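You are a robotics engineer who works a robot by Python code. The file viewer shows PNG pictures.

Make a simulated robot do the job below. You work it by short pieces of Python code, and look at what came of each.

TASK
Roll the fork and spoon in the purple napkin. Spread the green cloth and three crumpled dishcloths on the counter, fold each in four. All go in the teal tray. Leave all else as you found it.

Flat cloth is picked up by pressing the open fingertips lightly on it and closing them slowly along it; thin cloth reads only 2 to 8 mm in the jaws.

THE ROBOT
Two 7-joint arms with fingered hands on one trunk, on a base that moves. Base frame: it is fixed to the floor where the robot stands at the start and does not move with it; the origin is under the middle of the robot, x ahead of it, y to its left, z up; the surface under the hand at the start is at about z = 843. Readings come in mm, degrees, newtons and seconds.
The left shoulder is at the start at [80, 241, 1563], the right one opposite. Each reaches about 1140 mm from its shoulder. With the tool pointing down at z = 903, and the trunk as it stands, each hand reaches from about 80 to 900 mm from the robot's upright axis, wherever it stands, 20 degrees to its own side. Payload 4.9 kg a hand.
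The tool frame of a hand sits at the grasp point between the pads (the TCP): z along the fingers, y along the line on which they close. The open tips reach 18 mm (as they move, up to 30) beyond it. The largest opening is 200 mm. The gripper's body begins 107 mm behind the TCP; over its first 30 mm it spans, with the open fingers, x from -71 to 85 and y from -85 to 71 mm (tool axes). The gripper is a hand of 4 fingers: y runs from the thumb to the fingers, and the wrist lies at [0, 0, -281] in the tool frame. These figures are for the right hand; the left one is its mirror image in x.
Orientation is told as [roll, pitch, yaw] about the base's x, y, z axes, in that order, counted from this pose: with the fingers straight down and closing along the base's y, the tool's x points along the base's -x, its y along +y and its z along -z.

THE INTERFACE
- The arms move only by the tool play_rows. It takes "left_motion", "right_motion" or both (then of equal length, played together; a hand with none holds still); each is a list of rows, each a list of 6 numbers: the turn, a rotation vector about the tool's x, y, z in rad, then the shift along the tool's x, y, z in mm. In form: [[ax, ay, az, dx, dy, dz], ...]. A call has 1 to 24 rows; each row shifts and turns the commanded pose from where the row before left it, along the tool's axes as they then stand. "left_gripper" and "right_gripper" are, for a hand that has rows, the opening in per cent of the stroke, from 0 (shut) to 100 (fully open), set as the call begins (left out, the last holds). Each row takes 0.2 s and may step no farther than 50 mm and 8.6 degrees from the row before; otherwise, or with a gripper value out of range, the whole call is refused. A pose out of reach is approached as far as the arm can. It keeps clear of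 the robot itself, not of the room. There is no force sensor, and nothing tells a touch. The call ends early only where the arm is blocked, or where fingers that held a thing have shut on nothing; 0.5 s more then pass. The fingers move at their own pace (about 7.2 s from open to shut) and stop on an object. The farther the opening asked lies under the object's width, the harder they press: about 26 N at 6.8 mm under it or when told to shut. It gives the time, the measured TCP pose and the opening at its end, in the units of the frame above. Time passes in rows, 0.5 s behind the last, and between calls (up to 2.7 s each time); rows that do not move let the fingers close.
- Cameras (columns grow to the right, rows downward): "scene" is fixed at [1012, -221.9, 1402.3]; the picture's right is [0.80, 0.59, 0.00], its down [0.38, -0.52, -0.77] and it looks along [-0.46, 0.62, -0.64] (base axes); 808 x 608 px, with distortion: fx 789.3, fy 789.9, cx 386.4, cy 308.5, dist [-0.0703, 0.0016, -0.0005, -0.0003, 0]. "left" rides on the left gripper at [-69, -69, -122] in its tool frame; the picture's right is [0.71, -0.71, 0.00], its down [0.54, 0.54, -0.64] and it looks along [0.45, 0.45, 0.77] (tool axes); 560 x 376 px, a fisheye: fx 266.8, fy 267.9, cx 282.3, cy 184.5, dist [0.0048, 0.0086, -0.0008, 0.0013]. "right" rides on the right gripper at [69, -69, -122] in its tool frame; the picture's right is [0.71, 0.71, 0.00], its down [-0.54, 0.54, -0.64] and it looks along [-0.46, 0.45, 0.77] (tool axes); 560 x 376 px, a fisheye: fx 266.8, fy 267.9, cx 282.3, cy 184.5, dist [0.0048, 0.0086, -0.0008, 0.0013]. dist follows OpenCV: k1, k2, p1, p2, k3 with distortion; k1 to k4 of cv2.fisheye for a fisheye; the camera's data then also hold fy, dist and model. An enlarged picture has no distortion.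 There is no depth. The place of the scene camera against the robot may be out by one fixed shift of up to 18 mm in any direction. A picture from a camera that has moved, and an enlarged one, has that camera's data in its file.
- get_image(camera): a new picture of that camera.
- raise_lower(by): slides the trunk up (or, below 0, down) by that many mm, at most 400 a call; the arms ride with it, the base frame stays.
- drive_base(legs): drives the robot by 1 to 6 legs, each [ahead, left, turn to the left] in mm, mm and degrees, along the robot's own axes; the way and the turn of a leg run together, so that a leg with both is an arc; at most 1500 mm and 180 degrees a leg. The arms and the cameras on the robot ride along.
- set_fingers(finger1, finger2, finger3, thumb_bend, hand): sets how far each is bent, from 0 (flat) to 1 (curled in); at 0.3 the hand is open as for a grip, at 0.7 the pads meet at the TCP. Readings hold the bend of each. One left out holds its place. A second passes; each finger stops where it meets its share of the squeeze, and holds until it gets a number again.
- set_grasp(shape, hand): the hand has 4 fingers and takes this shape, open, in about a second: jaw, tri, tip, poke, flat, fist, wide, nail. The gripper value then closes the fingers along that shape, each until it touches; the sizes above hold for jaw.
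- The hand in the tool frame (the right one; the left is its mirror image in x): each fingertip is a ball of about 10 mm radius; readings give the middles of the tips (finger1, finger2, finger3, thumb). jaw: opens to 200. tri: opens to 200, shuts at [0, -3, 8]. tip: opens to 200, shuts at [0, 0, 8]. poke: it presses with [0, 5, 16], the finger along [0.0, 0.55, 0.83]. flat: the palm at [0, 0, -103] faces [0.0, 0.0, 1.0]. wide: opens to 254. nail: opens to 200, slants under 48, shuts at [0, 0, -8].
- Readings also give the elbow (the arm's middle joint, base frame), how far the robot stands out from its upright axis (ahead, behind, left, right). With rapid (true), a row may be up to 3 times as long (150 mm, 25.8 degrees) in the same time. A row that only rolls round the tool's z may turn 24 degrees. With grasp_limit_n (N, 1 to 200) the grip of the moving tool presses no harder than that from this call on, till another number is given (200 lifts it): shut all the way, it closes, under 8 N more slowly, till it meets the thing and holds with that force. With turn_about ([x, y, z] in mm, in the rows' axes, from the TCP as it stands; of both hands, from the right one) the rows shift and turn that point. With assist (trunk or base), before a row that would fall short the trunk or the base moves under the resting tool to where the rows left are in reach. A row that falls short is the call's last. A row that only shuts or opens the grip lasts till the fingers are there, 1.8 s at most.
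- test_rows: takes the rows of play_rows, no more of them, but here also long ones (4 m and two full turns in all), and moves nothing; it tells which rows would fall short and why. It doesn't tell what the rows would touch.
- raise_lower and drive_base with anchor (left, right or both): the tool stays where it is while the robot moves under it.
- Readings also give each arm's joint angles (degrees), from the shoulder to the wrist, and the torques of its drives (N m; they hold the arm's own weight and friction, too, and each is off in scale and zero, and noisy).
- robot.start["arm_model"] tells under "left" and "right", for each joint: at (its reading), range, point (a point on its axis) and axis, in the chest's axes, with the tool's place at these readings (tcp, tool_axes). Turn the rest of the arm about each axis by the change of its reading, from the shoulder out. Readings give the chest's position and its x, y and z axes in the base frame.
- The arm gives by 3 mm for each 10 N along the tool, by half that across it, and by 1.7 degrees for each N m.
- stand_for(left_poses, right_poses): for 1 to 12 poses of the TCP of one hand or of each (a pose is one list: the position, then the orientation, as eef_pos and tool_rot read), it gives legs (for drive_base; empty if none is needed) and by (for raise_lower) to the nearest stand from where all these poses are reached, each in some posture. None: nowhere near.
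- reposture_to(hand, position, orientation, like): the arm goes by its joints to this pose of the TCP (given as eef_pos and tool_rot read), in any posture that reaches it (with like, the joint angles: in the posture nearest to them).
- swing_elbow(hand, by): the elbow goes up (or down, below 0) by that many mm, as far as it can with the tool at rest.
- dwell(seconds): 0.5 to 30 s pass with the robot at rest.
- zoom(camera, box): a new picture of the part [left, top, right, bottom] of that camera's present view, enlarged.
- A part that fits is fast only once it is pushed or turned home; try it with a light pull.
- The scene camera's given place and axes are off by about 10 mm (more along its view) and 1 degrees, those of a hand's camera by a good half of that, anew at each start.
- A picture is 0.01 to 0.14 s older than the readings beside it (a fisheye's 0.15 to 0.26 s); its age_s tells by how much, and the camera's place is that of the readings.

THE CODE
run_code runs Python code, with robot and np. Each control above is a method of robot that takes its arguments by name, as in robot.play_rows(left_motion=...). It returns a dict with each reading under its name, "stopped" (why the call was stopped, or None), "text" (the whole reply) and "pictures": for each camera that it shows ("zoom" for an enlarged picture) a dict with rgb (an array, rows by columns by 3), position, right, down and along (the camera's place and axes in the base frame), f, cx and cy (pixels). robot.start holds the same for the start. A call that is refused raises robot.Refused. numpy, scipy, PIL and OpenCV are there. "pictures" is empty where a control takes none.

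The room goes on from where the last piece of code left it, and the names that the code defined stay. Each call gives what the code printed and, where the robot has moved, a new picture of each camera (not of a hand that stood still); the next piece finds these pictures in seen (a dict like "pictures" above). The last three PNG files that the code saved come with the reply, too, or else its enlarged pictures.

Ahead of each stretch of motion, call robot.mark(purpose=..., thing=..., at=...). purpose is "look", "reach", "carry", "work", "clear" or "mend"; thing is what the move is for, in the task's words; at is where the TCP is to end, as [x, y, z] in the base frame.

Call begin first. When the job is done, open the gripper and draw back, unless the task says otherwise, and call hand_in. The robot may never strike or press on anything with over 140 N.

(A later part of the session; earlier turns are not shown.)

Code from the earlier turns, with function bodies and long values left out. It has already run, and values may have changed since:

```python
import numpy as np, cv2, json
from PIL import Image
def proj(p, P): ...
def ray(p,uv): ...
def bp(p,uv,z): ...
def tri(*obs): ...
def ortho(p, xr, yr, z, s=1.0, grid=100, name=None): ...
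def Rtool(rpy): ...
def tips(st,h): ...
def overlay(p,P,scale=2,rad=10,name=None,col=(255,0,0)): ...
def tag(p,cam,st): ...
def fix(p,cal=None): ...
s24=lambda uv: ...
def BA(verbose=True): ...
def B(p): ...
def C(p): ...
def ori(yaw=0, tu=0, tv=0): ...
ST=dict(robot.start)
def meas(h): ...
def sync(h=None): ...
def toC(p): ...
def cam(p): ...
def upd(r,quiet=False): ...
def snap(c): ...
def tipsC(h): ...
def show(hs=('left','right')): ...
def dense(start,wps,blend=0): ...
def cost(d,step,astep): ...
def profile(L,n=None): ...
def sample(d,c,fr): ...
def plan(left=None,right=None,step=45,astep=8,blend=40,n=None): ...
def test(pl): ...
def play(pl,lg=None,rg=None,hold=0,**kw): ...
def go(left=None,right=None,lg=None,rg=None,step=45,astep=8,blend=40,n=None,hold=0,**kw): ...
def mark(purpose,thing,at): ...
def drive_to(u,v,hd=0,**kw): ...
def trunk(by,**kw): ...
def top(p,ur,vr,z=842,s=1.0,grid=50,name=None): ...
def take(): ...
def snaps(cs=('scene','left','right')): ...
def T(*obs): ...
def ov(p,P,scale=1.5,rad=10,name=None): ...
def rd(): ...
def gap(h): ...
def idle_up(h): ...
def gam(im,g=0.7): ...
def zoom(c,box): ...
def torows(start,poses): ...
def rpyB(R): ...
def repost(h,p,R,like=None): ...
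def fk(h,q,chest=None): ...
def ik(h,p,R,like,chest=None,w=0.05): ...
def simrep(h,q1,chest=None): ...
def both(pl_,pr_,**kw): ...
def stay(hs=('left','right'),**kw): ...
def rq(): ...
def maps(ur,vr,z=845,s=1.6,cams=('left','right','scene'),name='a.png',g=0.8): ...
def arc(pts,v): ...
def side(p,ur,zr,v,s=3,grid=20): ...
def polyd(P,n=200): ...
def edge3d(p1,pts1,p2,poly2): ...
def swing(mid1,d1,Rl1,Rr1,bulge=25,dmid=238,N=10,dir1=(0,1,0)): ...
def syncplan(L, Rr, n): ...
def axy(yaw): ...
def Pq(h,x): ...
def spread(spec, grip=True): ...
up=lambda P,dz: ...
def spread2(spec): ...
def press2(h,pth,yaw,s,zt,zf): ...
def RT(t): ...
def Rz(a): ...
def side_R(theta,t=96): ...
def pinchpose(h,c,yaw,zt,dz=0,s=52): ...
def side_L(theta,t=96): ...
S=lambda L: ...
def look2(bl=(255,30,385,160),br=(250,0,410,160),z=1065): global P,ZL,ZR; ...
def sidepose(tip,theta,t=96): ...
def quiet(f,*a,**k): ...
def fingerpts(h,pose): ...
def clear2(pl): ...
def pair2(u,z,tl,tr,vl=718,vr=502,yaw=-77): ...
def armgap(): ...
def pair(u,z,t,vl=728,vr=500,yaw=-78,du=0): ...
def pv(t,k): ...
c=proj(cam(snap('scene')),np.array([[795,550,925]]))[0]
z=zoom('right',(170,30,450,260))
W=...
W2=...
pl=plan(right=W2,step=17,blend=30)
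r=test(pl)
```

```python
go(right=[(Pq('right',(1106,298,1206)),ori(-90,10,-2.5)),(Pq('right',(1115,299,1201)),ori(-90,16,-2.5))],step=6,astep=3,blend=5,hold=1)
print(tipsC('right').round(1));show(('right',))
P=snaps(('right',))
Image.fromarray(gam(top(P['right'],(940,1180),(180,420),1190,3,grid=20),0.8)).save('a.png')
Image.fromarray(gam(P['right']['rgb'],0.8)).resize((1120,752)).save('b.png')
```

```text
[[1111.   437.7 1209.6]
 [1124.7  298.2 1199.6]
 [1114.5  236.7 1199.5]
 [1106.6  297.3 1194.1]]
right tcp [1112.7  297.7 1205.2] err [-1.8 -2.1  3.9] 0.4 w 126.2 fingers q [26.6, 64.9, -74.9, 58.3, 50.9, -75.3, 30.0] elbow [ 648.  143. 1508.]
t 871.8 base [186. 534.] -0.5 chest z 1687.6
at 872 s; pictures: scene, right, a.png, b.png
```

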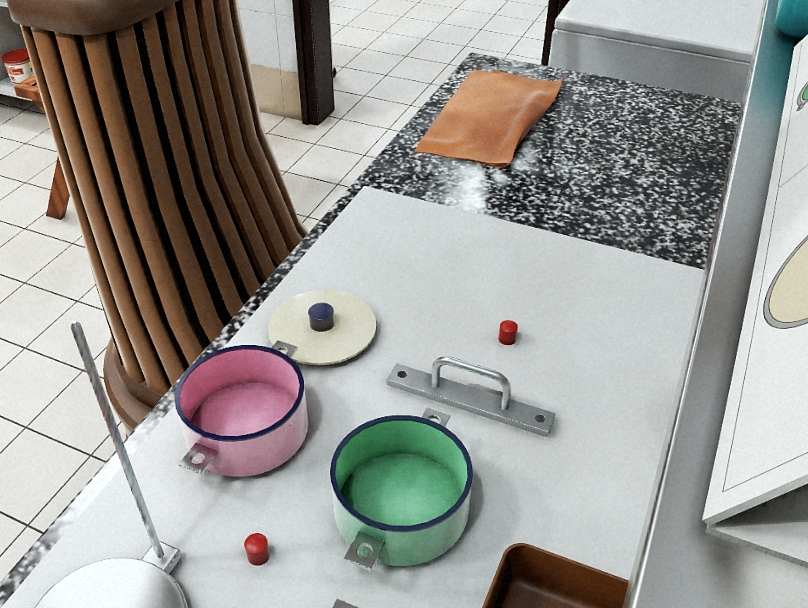

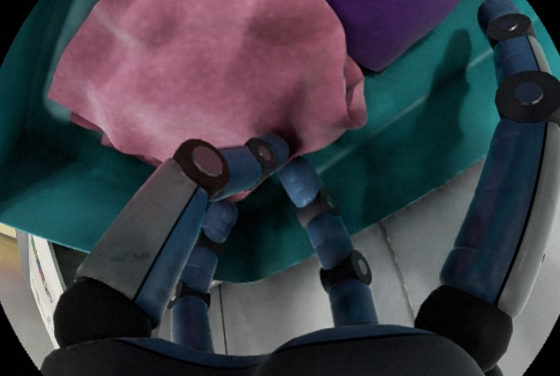

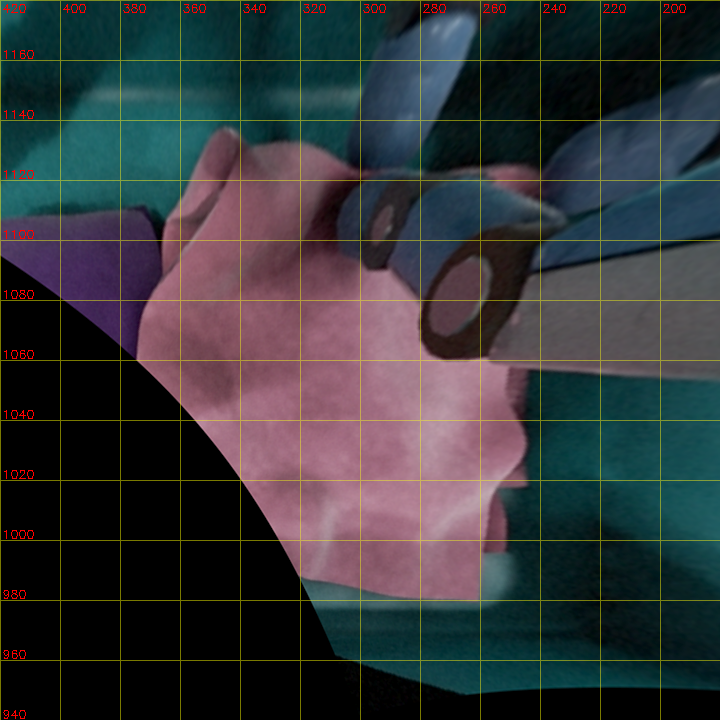

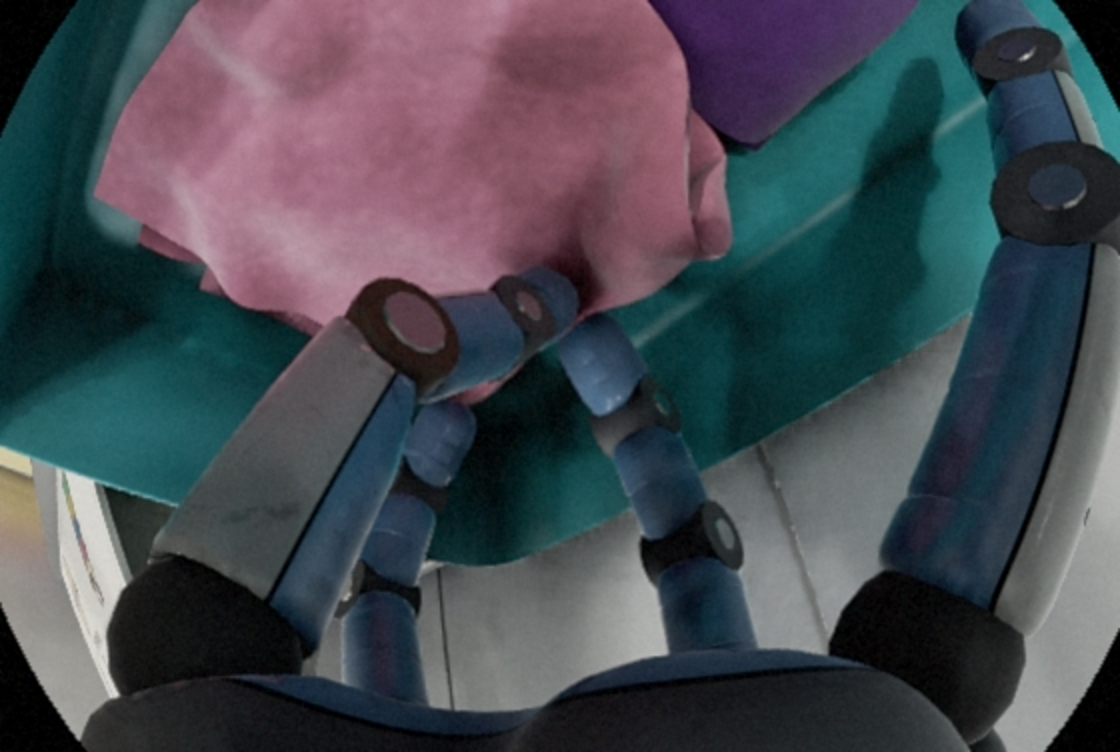

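```python
mark('clear','pink dishcloth',(1050,330,1330))
go(right=[(Pq('right',(1116,299,1212)),ori(-90,16,-2.5))],step=8)
upd(robot.set_fingers(finger2=0.655,thumb_bend=0.64,hand='right'));print(tipsC('right').round(1))
go(right=[(Pq('right',(1112,299,1260)),ori(-90,16,-2.5)),(Pq('right',(1085,310,1330)),ori(-88,8))],step=22,blend=20,hold=1)
PE=snap('right')
Image.fromarray(gam(top(PE,(940,1180),(180,440),1195,3,grid=20),0.8)).save('a.png')
Image.fromarray(gam(PE['rgb'],0.8)).resize((1120,752)).save('b.png')
```

```text
[[1111.8  438.  1219.2]
 [1135.3  297.7 1214.2]
 [1115.4  237.  1210.6]
 [1092.1  297.5 1200.9]]
at 876 s; pictures: scene, right, a.png, b.png
```

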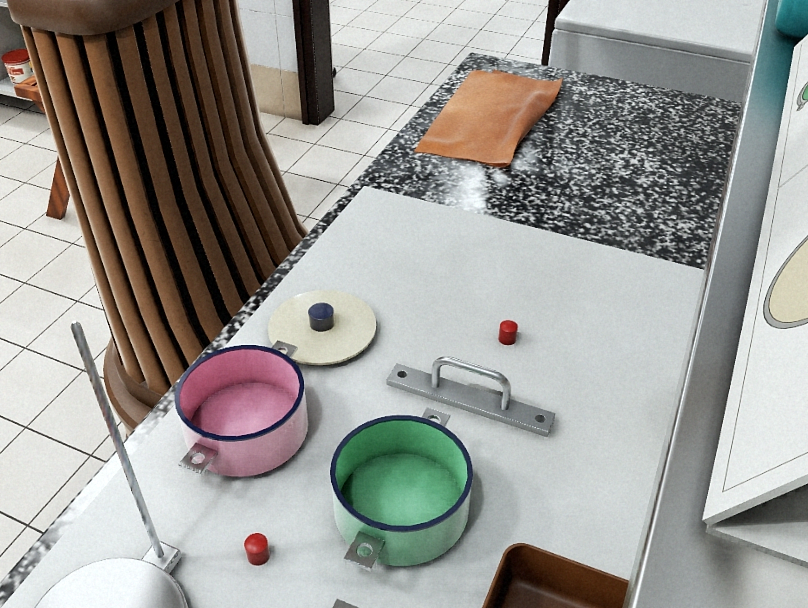

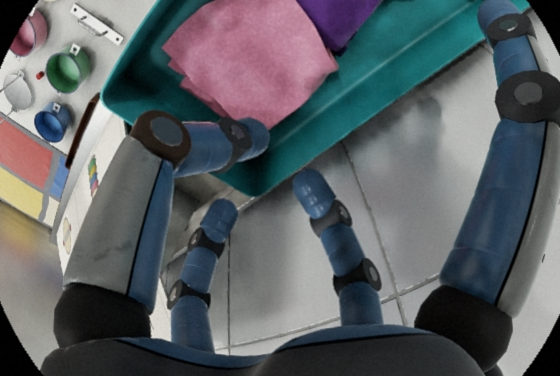

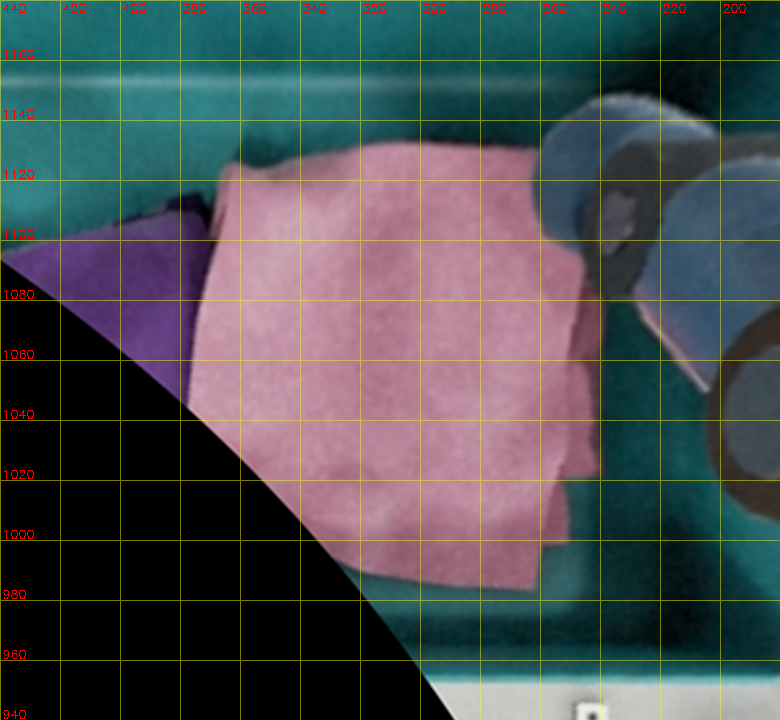

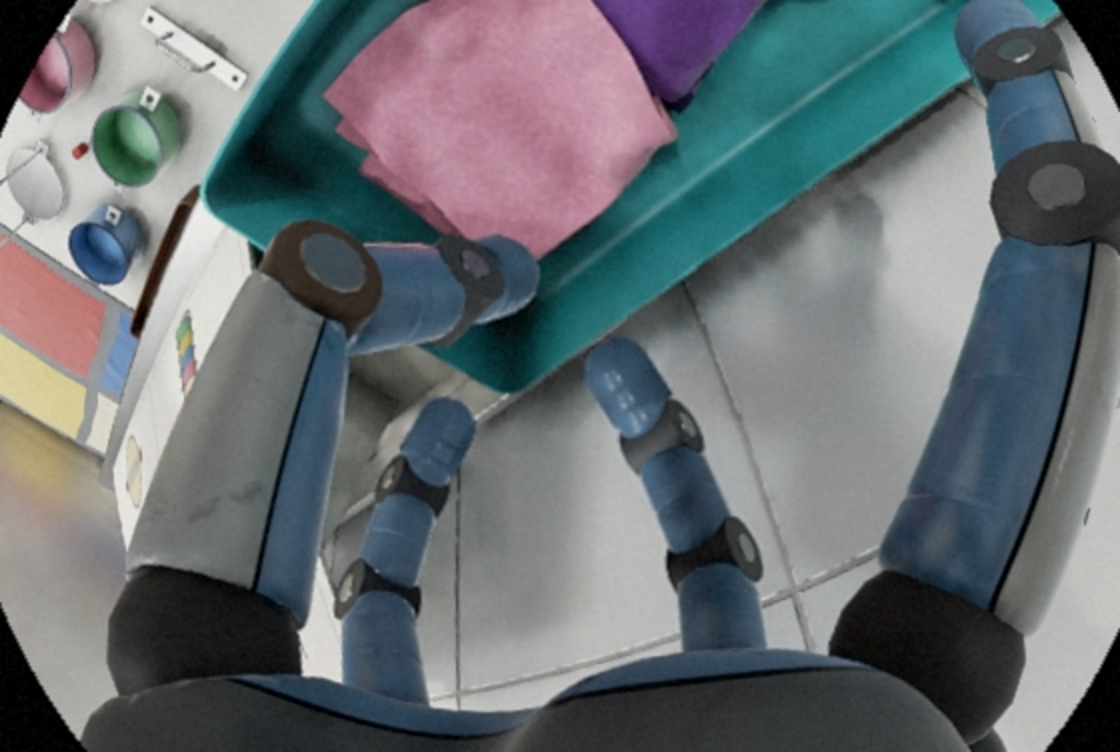

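```python
mark('reach','orange dishcloth',(632,611,858))
go(right=[(Pq('right',(1020,380,1360)),ori(-85,12)),(Pq('right',(950,440,1372)),ori(-84,17))],left=[(Pq('left',(590,930,1080)),ori(-78,12))],step=36,blend=60)
PF=snap('right')
Image.fromarray(gam(top(PF,(920,1200),(180,740),1200,2,grid=20),0.8)).save('b.png')
pp=pinchpose('right',(631,611),0,849.3,s=62)
pl=plan(right=[(Pq('right',(790,520,1310)),ori(-70,24)),(Pq('right',(680,590,1060)),ori(-20,8)),up(pp,60),up(pp,32)],step=42,blend=70)
r=test(pl)
if 'short' not in r['text']:
    play(pl,rg=21,hold=1)
    show(('right',));print(tipsC('right').round(1))
    P=maps((520,780),(440,790),z=845,s=1.6,cams=('right','scene'))
```

```text
every row is in reach
right fingertips at the last pose, as now bent (base frame): [[347.0, 702.0, 899.0], [479.0, 754.0, 882.0], [542.0, 746.0, 883.0], [489.0, 708.0, 882.0]]
right tcp [631.5 610.7 890.1] err [ 1.  -1.1  0.5] 0.4 w 43.5 tip q [12.7, 49.5, -118.1, 81.4, 48.2, -63.4, -0.3] elbow [ 592.  255. 1382.]
t 882.5 base [186. 534.] -0.5 chest z 1687.7
[[485.7 610.8 901.9]
 [631.7 642.  881.6]
 [777.3 610.9 903.5]
 [631.5 580.  882.6]]
at 883 s; pictures: scene, right, left, b.png, a.png
```

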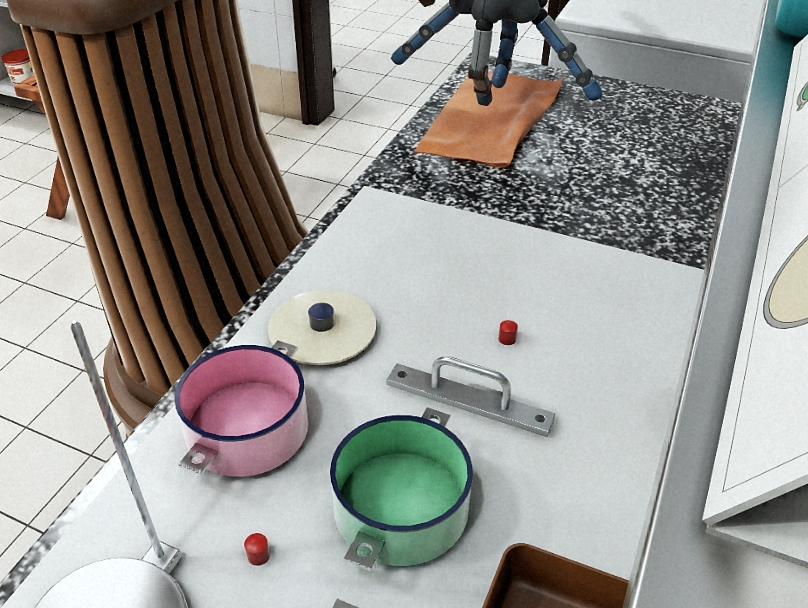

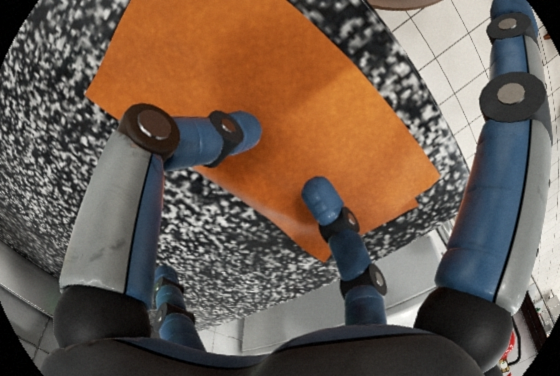

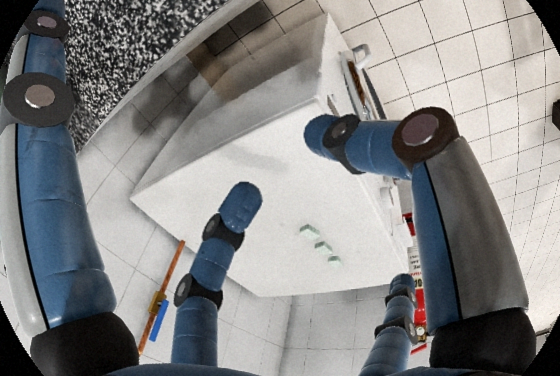

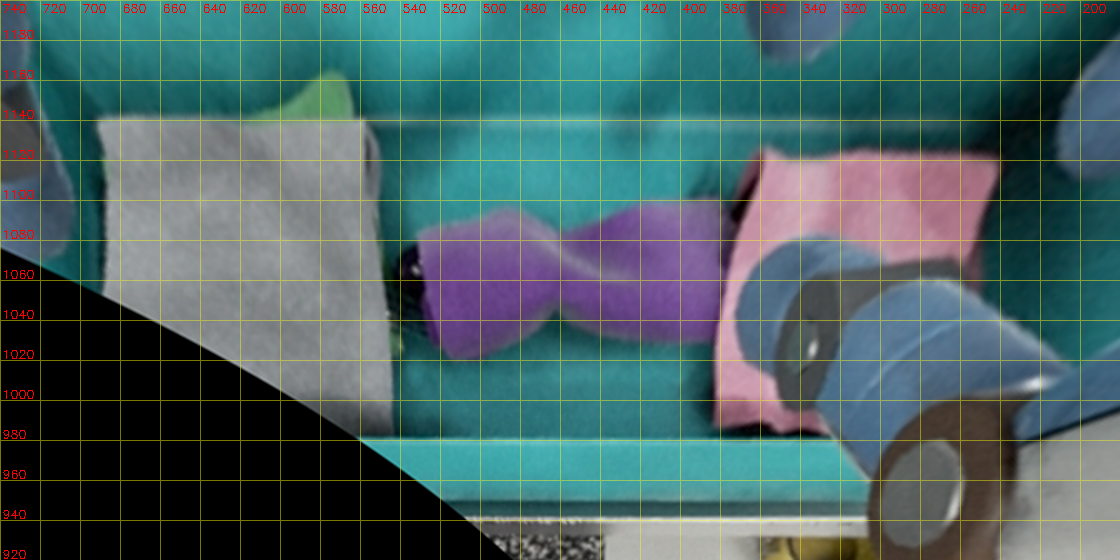

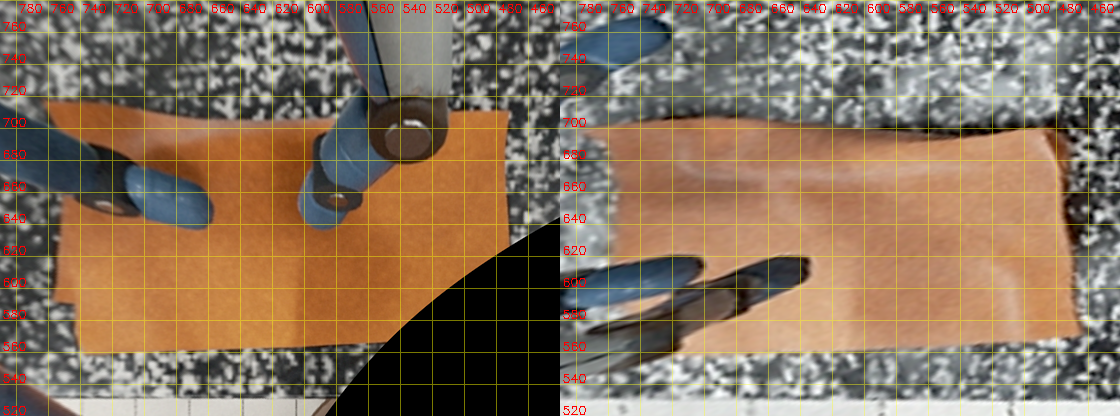

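```python
pp=pinchpose('right',(637,607),-2,849.2,s=66)
go(right=[pp],rg=23,step=10,hold=1)
print(tipsC('right').round(1)[[1,3]])
stay(('right',),rg=0,grasp_limit_n=13)
print(gap('right'));print(tipsC('right').round(1)[[1,3]])
z=zoom('scene',(400,30,640,210));Image.fromarray(gam(z['rgb'],0.8)).save('c.png')
z=zoom('right',(180,60,380,230));Image.fromarray(gam(z['rgb'],0.8)).save('a.png')
```

```text
[[638.7 639.7 852. ]
 [636.8 574.5 852.4]]
19.7
[[638.7 618.9 851.6]
 [637.9 599.2 852.7]]
at 887 s; pictures: scene, right, c.png, a.png
```

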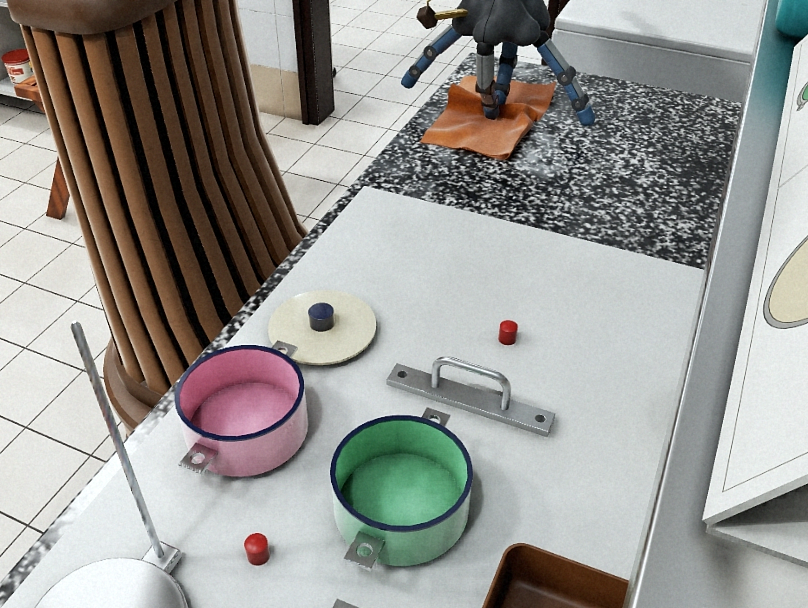

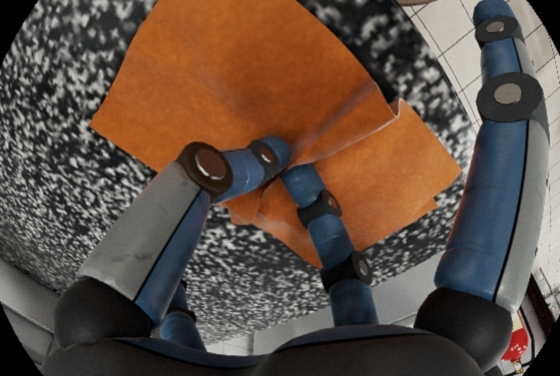

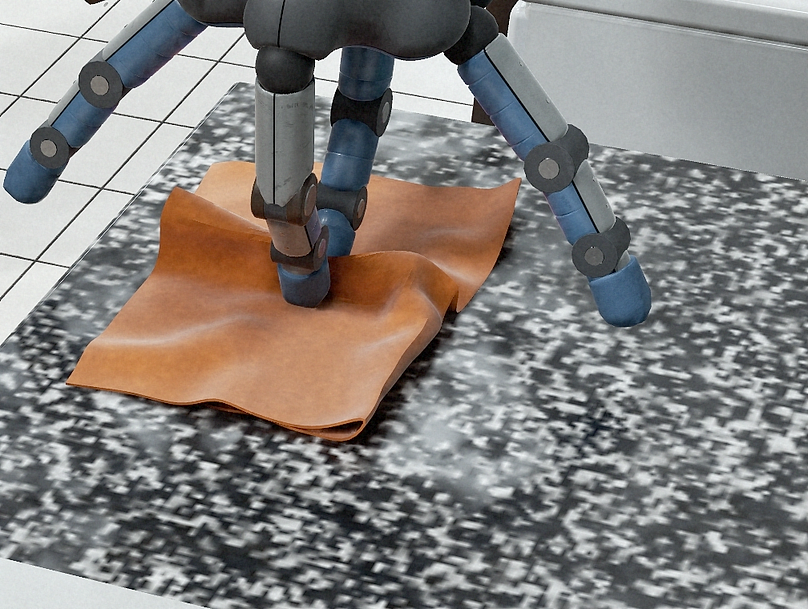

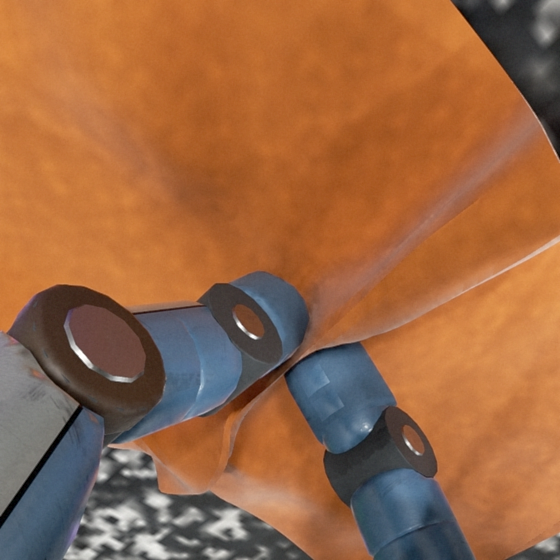

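```python
pl=plan(right=[(Pq('right',(637,608,985)),ori(-2)),(Pq('right',(605,608,1008)),ori(-45,6)),(Pq('right',(560,608,1005)),ori(-90,13))],step=22,astep=7,blend=20)
r=test(pl)
if 'short' not in r['text']:
    mark('work','orange dishcloth',(705,608,876))
    play(pl,hold=1)
    print(gap('right'))
    z=zoom('scene',(340,0,560,165));Image.fromarray(gam(z['rgb'],0.8)).save('c.png')
    z=zoom('right',(150,0,410,250));Image.fromarray(gam(z['rgb'],0.8)).save('a.png')
```

```text
every row is in reach
right fingertips at the last pose, as now bent (base frame): [[384.0, 846.0, 1009.0], [428.0, 717.0, 999.0], [442.0, 584.0, 1009.0], [409.0, 713.0, 995.0]]
18.3
at 892 s; pictures: scene, right, c.png, a.png
```

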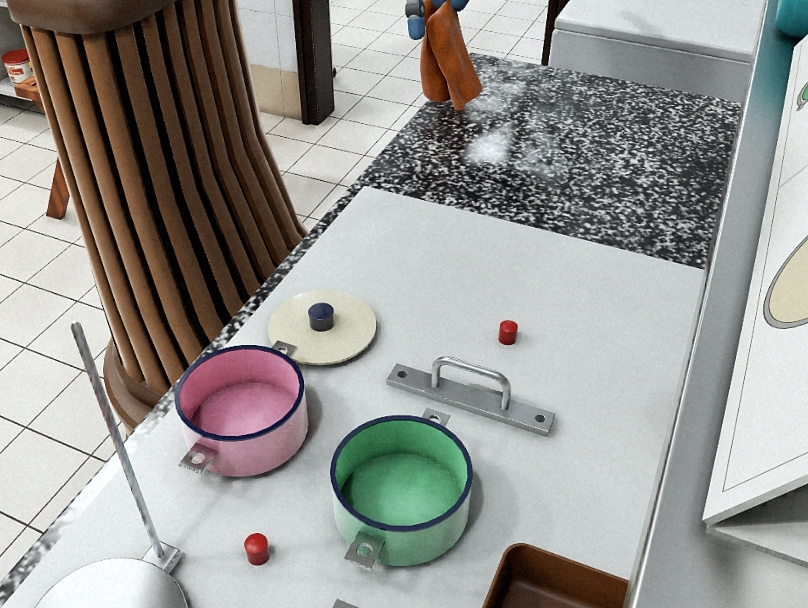

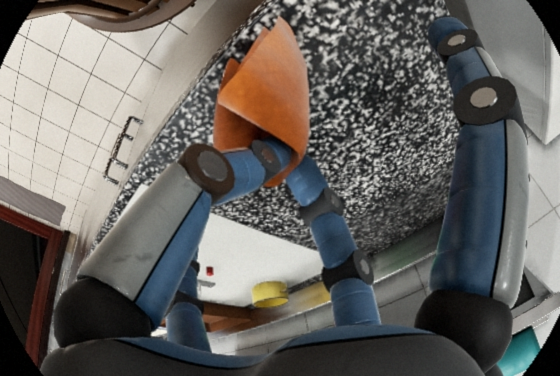

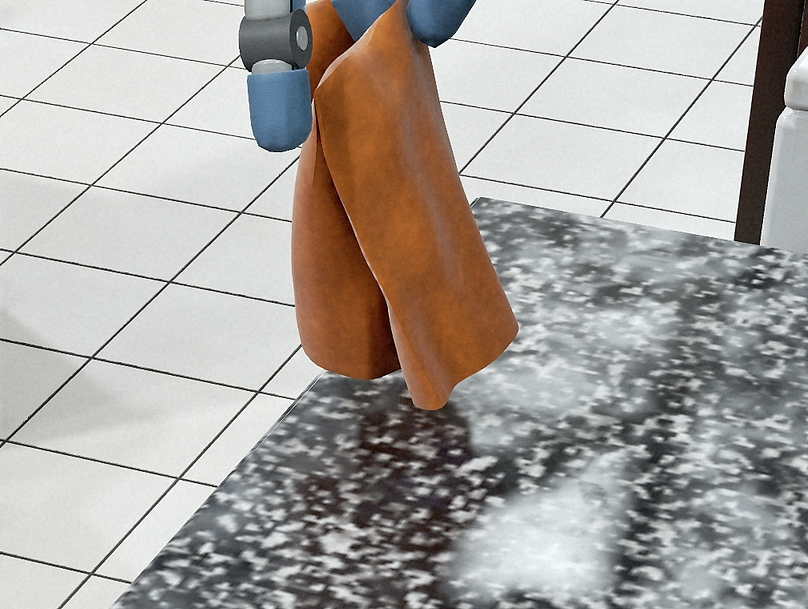

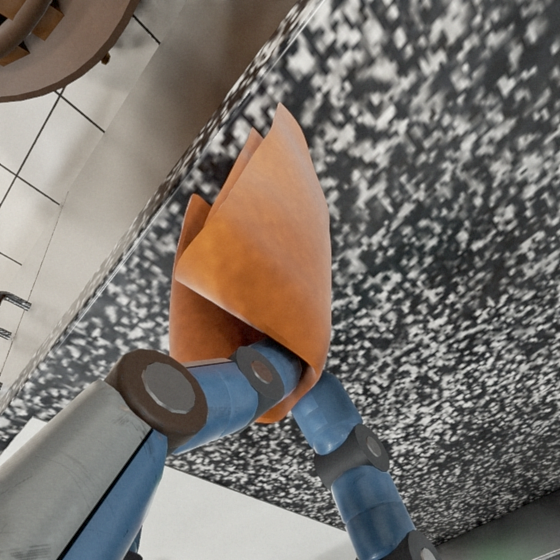

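```python
W=[(Pq('right',(u,608,z)),ori(-90,t)) for u,z,t in[(490,995,12),(488,925,6),(550,897,0),(595,885,-4)]]
pl=plan(right=W,step=21,blend=22)
r=test(pl)
if 'short' not in r['text']:
    play(pl,hold=1)
    print(gap('right'))
    z=zoom('scene',(370,20,570,170));Image.fromarray(gam(z['rgb'],0.8)).save('c.png')
    z=zoom('right',(110,0,410,250));Image.fromarray(gam(z['rgb'],0.8)).save('a.png')
```

```text
every row is in reach
right fingertips at the last pose, as now bent (base frame): [[423.0, 835.0, 880.0], [459.0, 727.0, 875.0], [474.0, 609.0, 879.0], [442.0, 720.0, 877.0]]
20.1
at 896 s; pictures: scene, right, c.png, a.png
```

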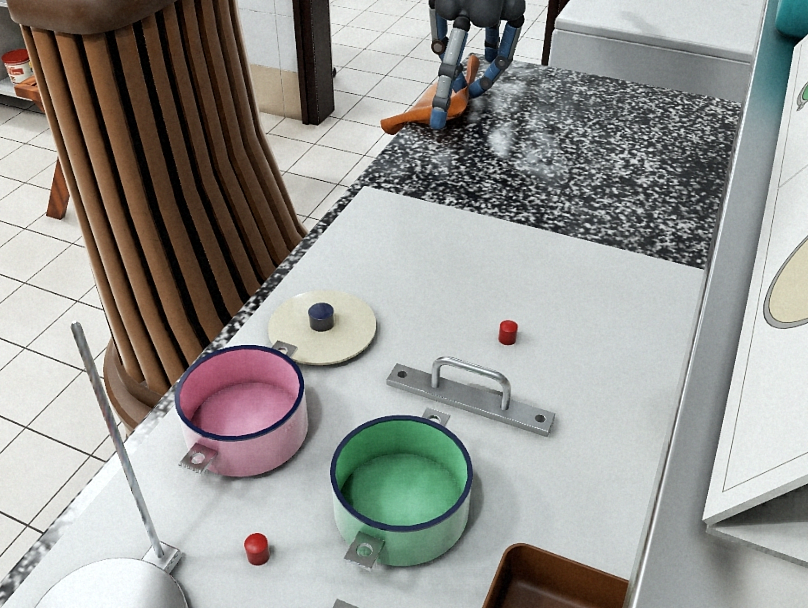

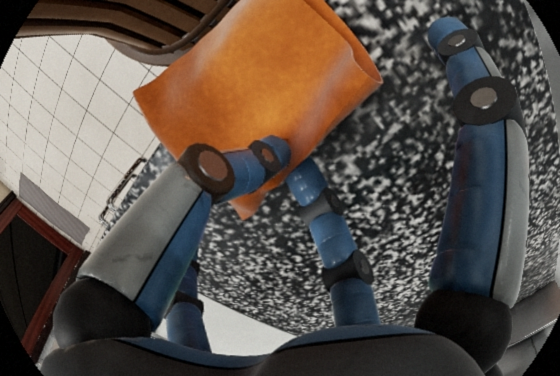

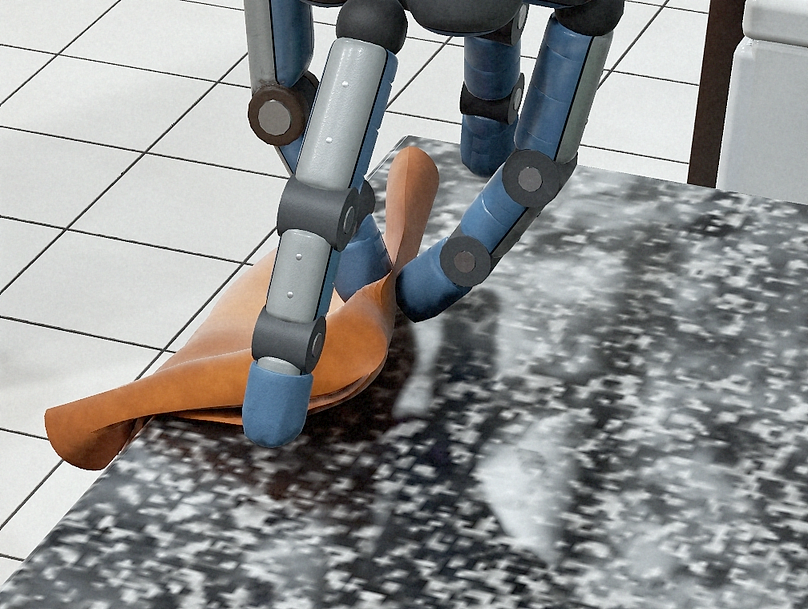

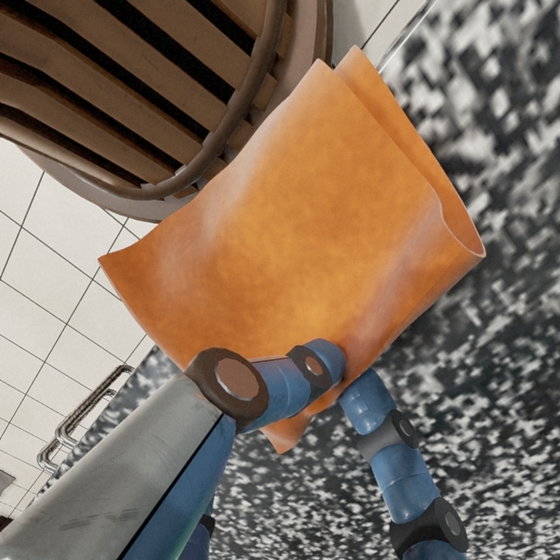

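```python
go(right=[(Pq('right',(660,608,875)),ori(-90,-4)),(Pq('right',(712,608,871)),ori(-90,-4))],step=20,blend=20)
mark('clear','orange dishcloth',(725,608,945))
go(right=[(Pq('right',(724,608,873)),ori(-90,-4))],rg=14.5,step=5)
go(right=[(Pq('right',(731,608,912)),ori(-90,-2)),(Pq('right',(715,608,945)),ori(-90))],step=25,blend=15)
P=maps((540,800),(480,740),z=850,s=2,cams=('right','scene'))
z=zoom('scene',(430,50,590,170));Image.fromarray(gam(z['rgb'],0.7)).save('c.png')
```

```text
at 901 s; pictures: scene, right, a.png, c.png
```

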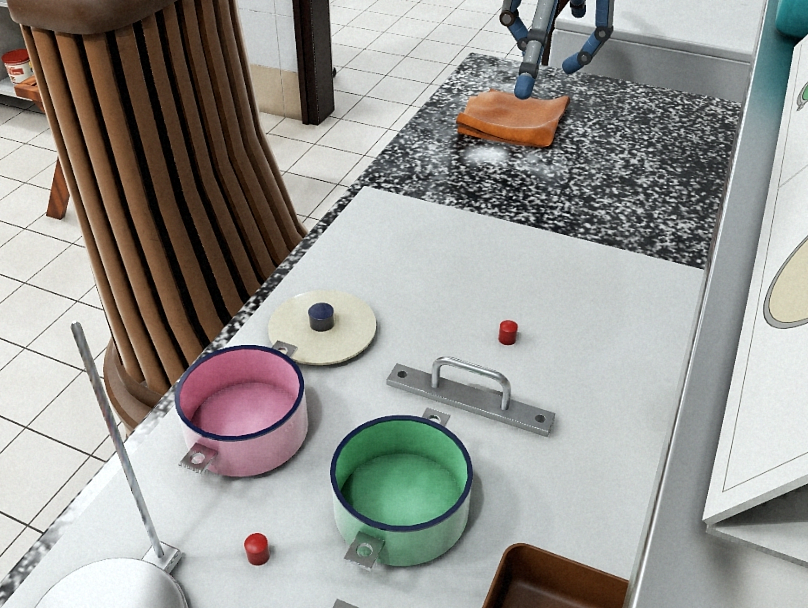

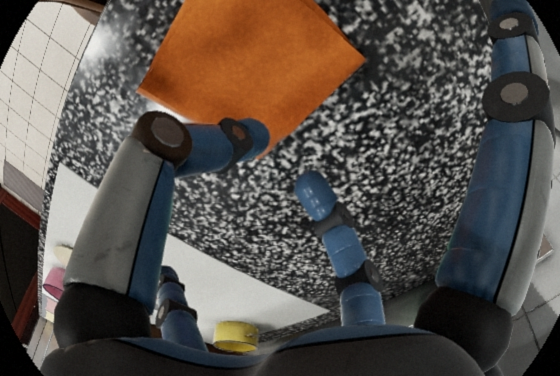

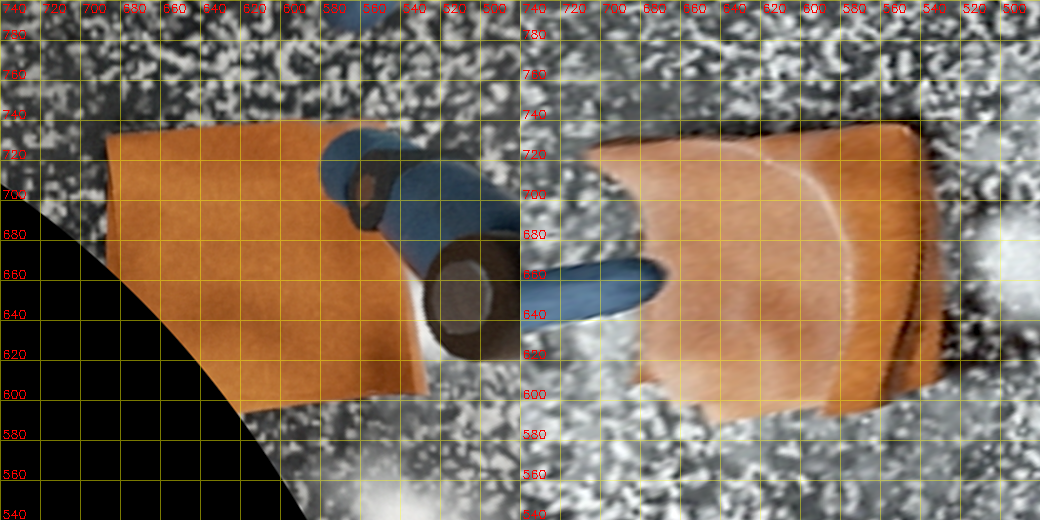

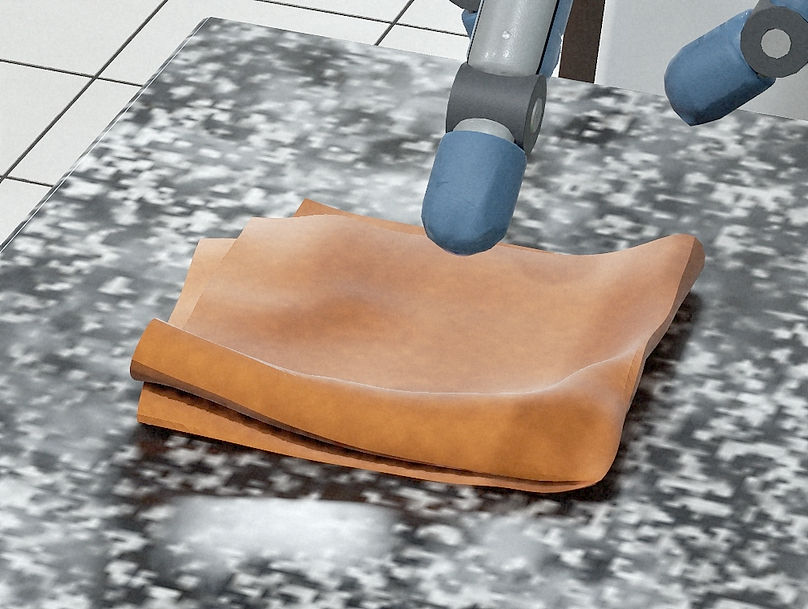

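```python
pp=pinchpose('right',(725,612),-87,849.8,dz=-1,s=49)
mark('reach','orange dishcloth',pp[0])
go(right=[up(pp,30),pp],step=14,blend=10,hold=1)
print(tipsC('right').round(1)[[1,3]])
z=zoom('right',(150,30,410,250));Image.fromarray(gam(z['rgb'],0.8)).save('b.png')
stay(('right',),rg=0,grasp_limit_n=13)
print(gap('right'));print(tipsC('right').round(1)[[1,3]])
z=zoom('scene',(445,55,605,175));Image.fromarray(gam(z['rgb'],0.7)).save('c.png')
z=zoom('right',(150,30,410,250));Image.fromarray(gam(z['rgb'],0.8)).save('a.png')
```

```text
[[748.1 611.6 852.5]
 [702.  610.1 853. ]]
18.7
[[732.6 610.9 852.8]
 [713.9 610.7 853.1]]
at 905 s; pictures: scene, right, b.png, c.png, a.png
```

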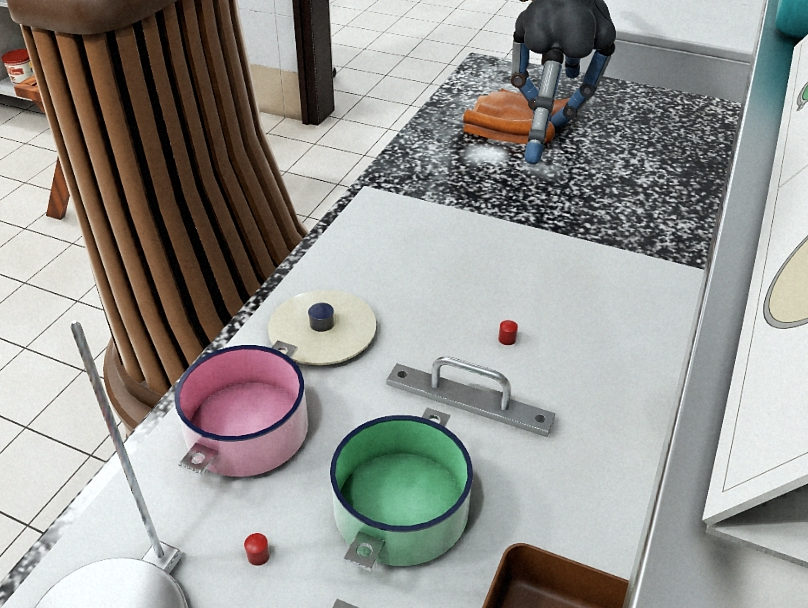

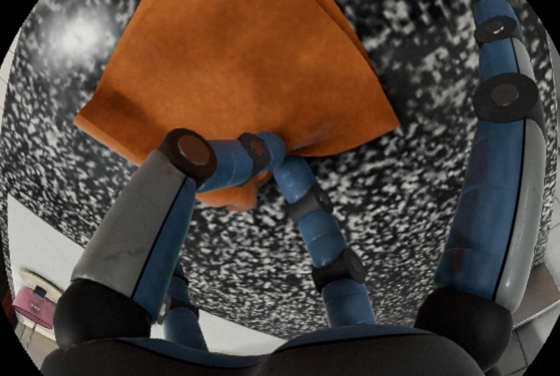

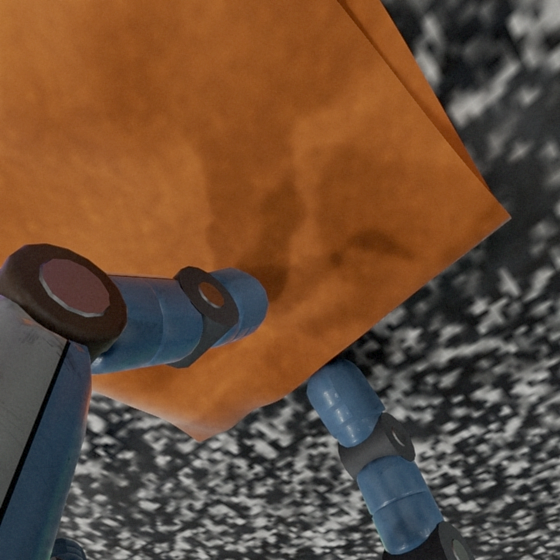

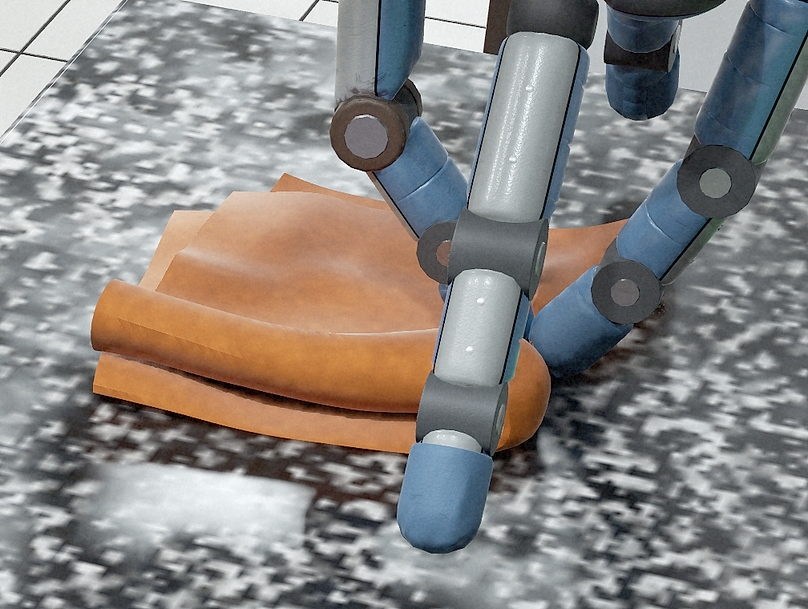

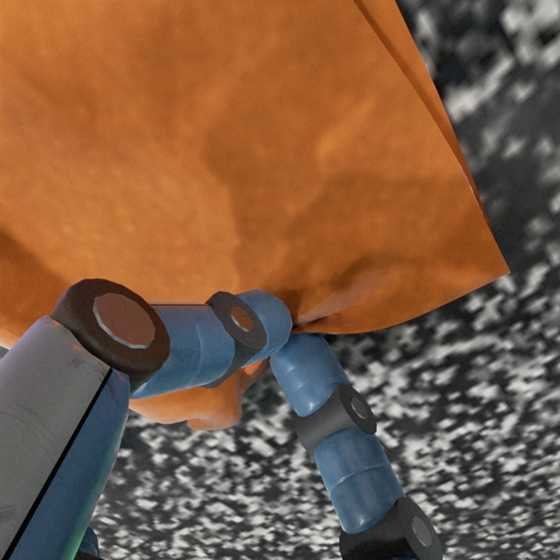

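```python
mark('carry','orange dishcloth',(1110,298,1235))
go(right=[(Pq('right',(716,611,915)),ori(-87,0)),(Pq('right',(685,605,1005)),ori(-87,2))],step=18,blend=30,hold=1)
print(gap('right'))
z=zoom('scene',(440,0,620,135));Image.fromarray(gam(z['rgb'],0.7)).save('c.png')
z=zoom('right',(140,0,420,250));Image.fromarray(gam(z['rgb'],0.8)).save('a.png')
```

```text
17.1
at 908 s; pictures: scene, right, c.png, a.png
```

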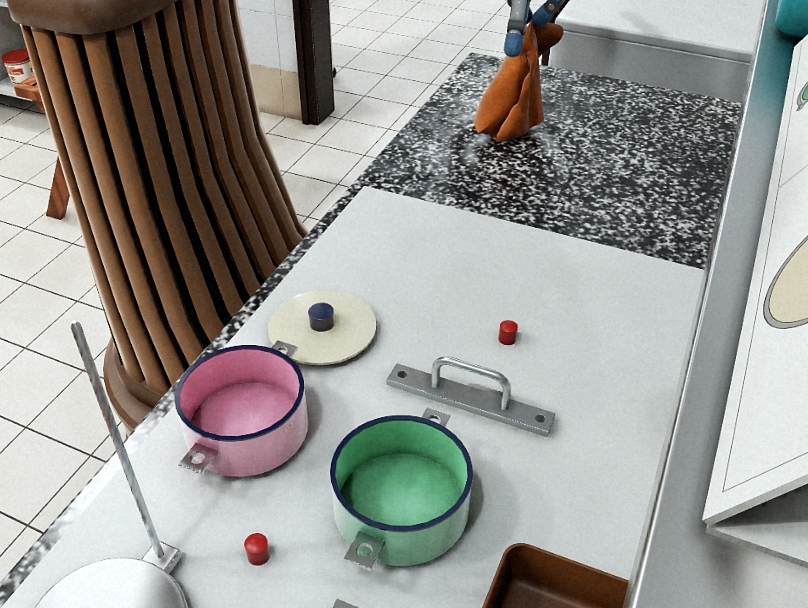

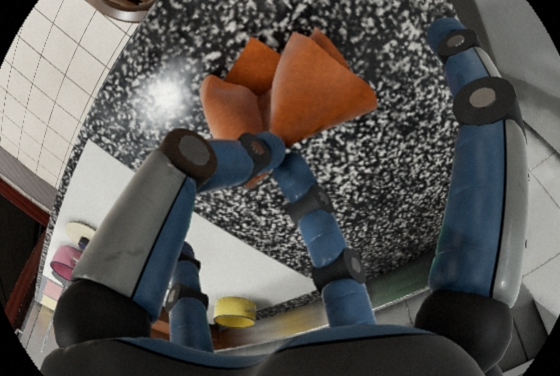

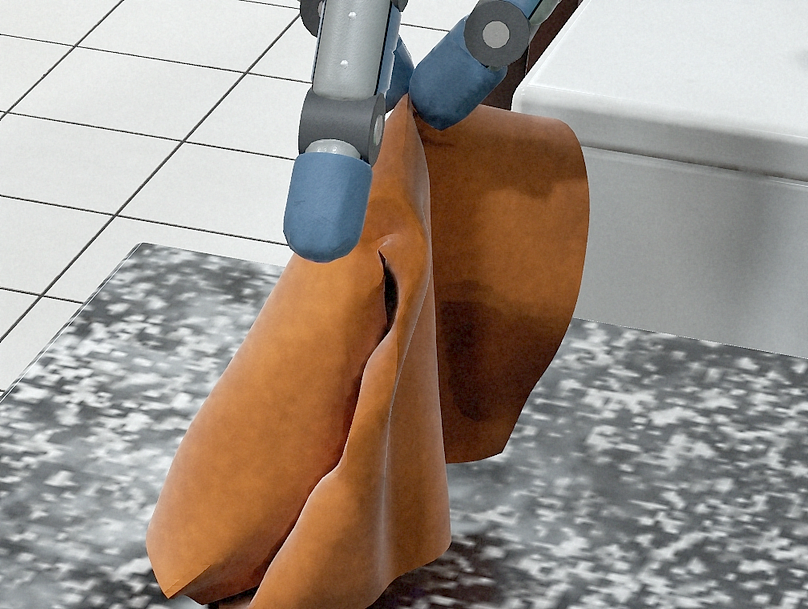

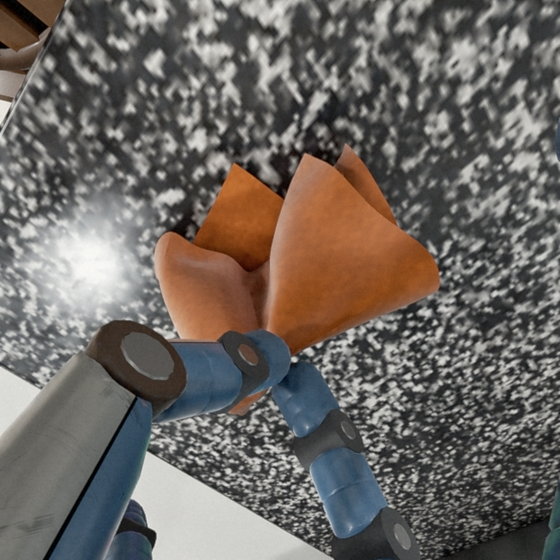

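```python
z=zoom('scene',(450,40,600,155));Image.fromarray(gam(z['rgb'],0.6)).save('c.png');ZS=z
z=zoom('right',(190,10,390,170));Image.fromarray(gam(z['rgb'],0.7)).resize((900,900)).save('a.png');ZQ=z;print(z['rgb'].shape)
```

```text
(560, 560, 3)
at 911 s; pictures: c.png, a.png
```

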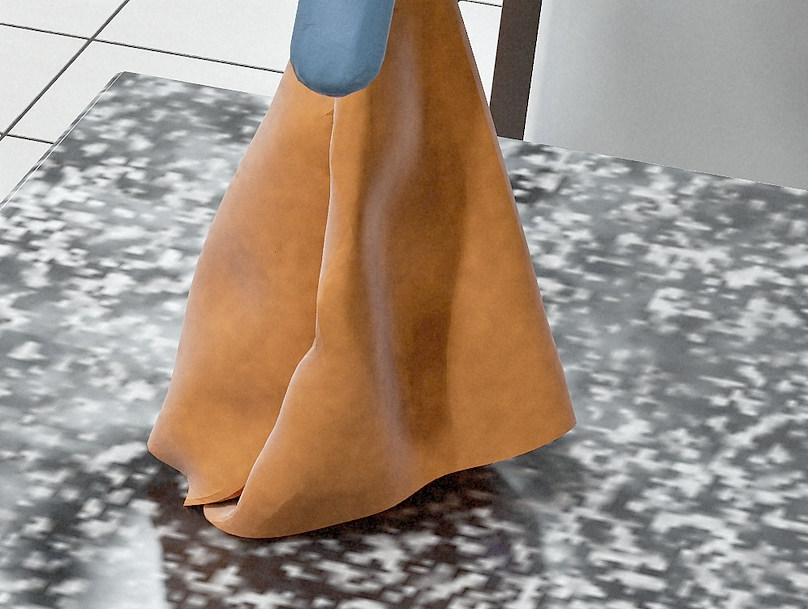

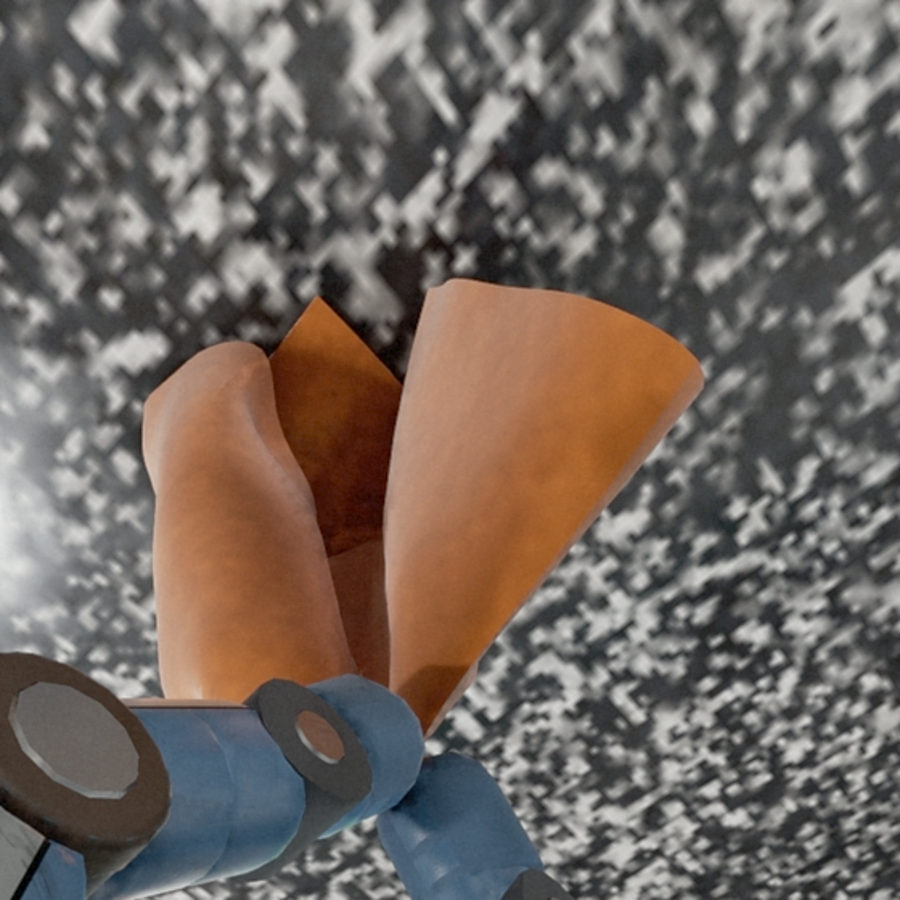

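```python
mark('mend','orange dishcloth',(820,600,875))
go(right=[(Pq('right',(660,600,1095)),ori(-87,14))],step=22,hold=4)
print(gap('right'))
z=zoom('scene',(420,0,620,150));Image.fromarray(gam(z['rgb'],0.6)).save('c.png');ZS=z
z=zoom('right',(190,0,390,180));Image.fromarray(gam(z['rgb'],0.7)).resize((900,900)).save('a.png');ZQ=z
```

```text
17.2
at 913 s; pictures: scene, right, c.png, a.png
```

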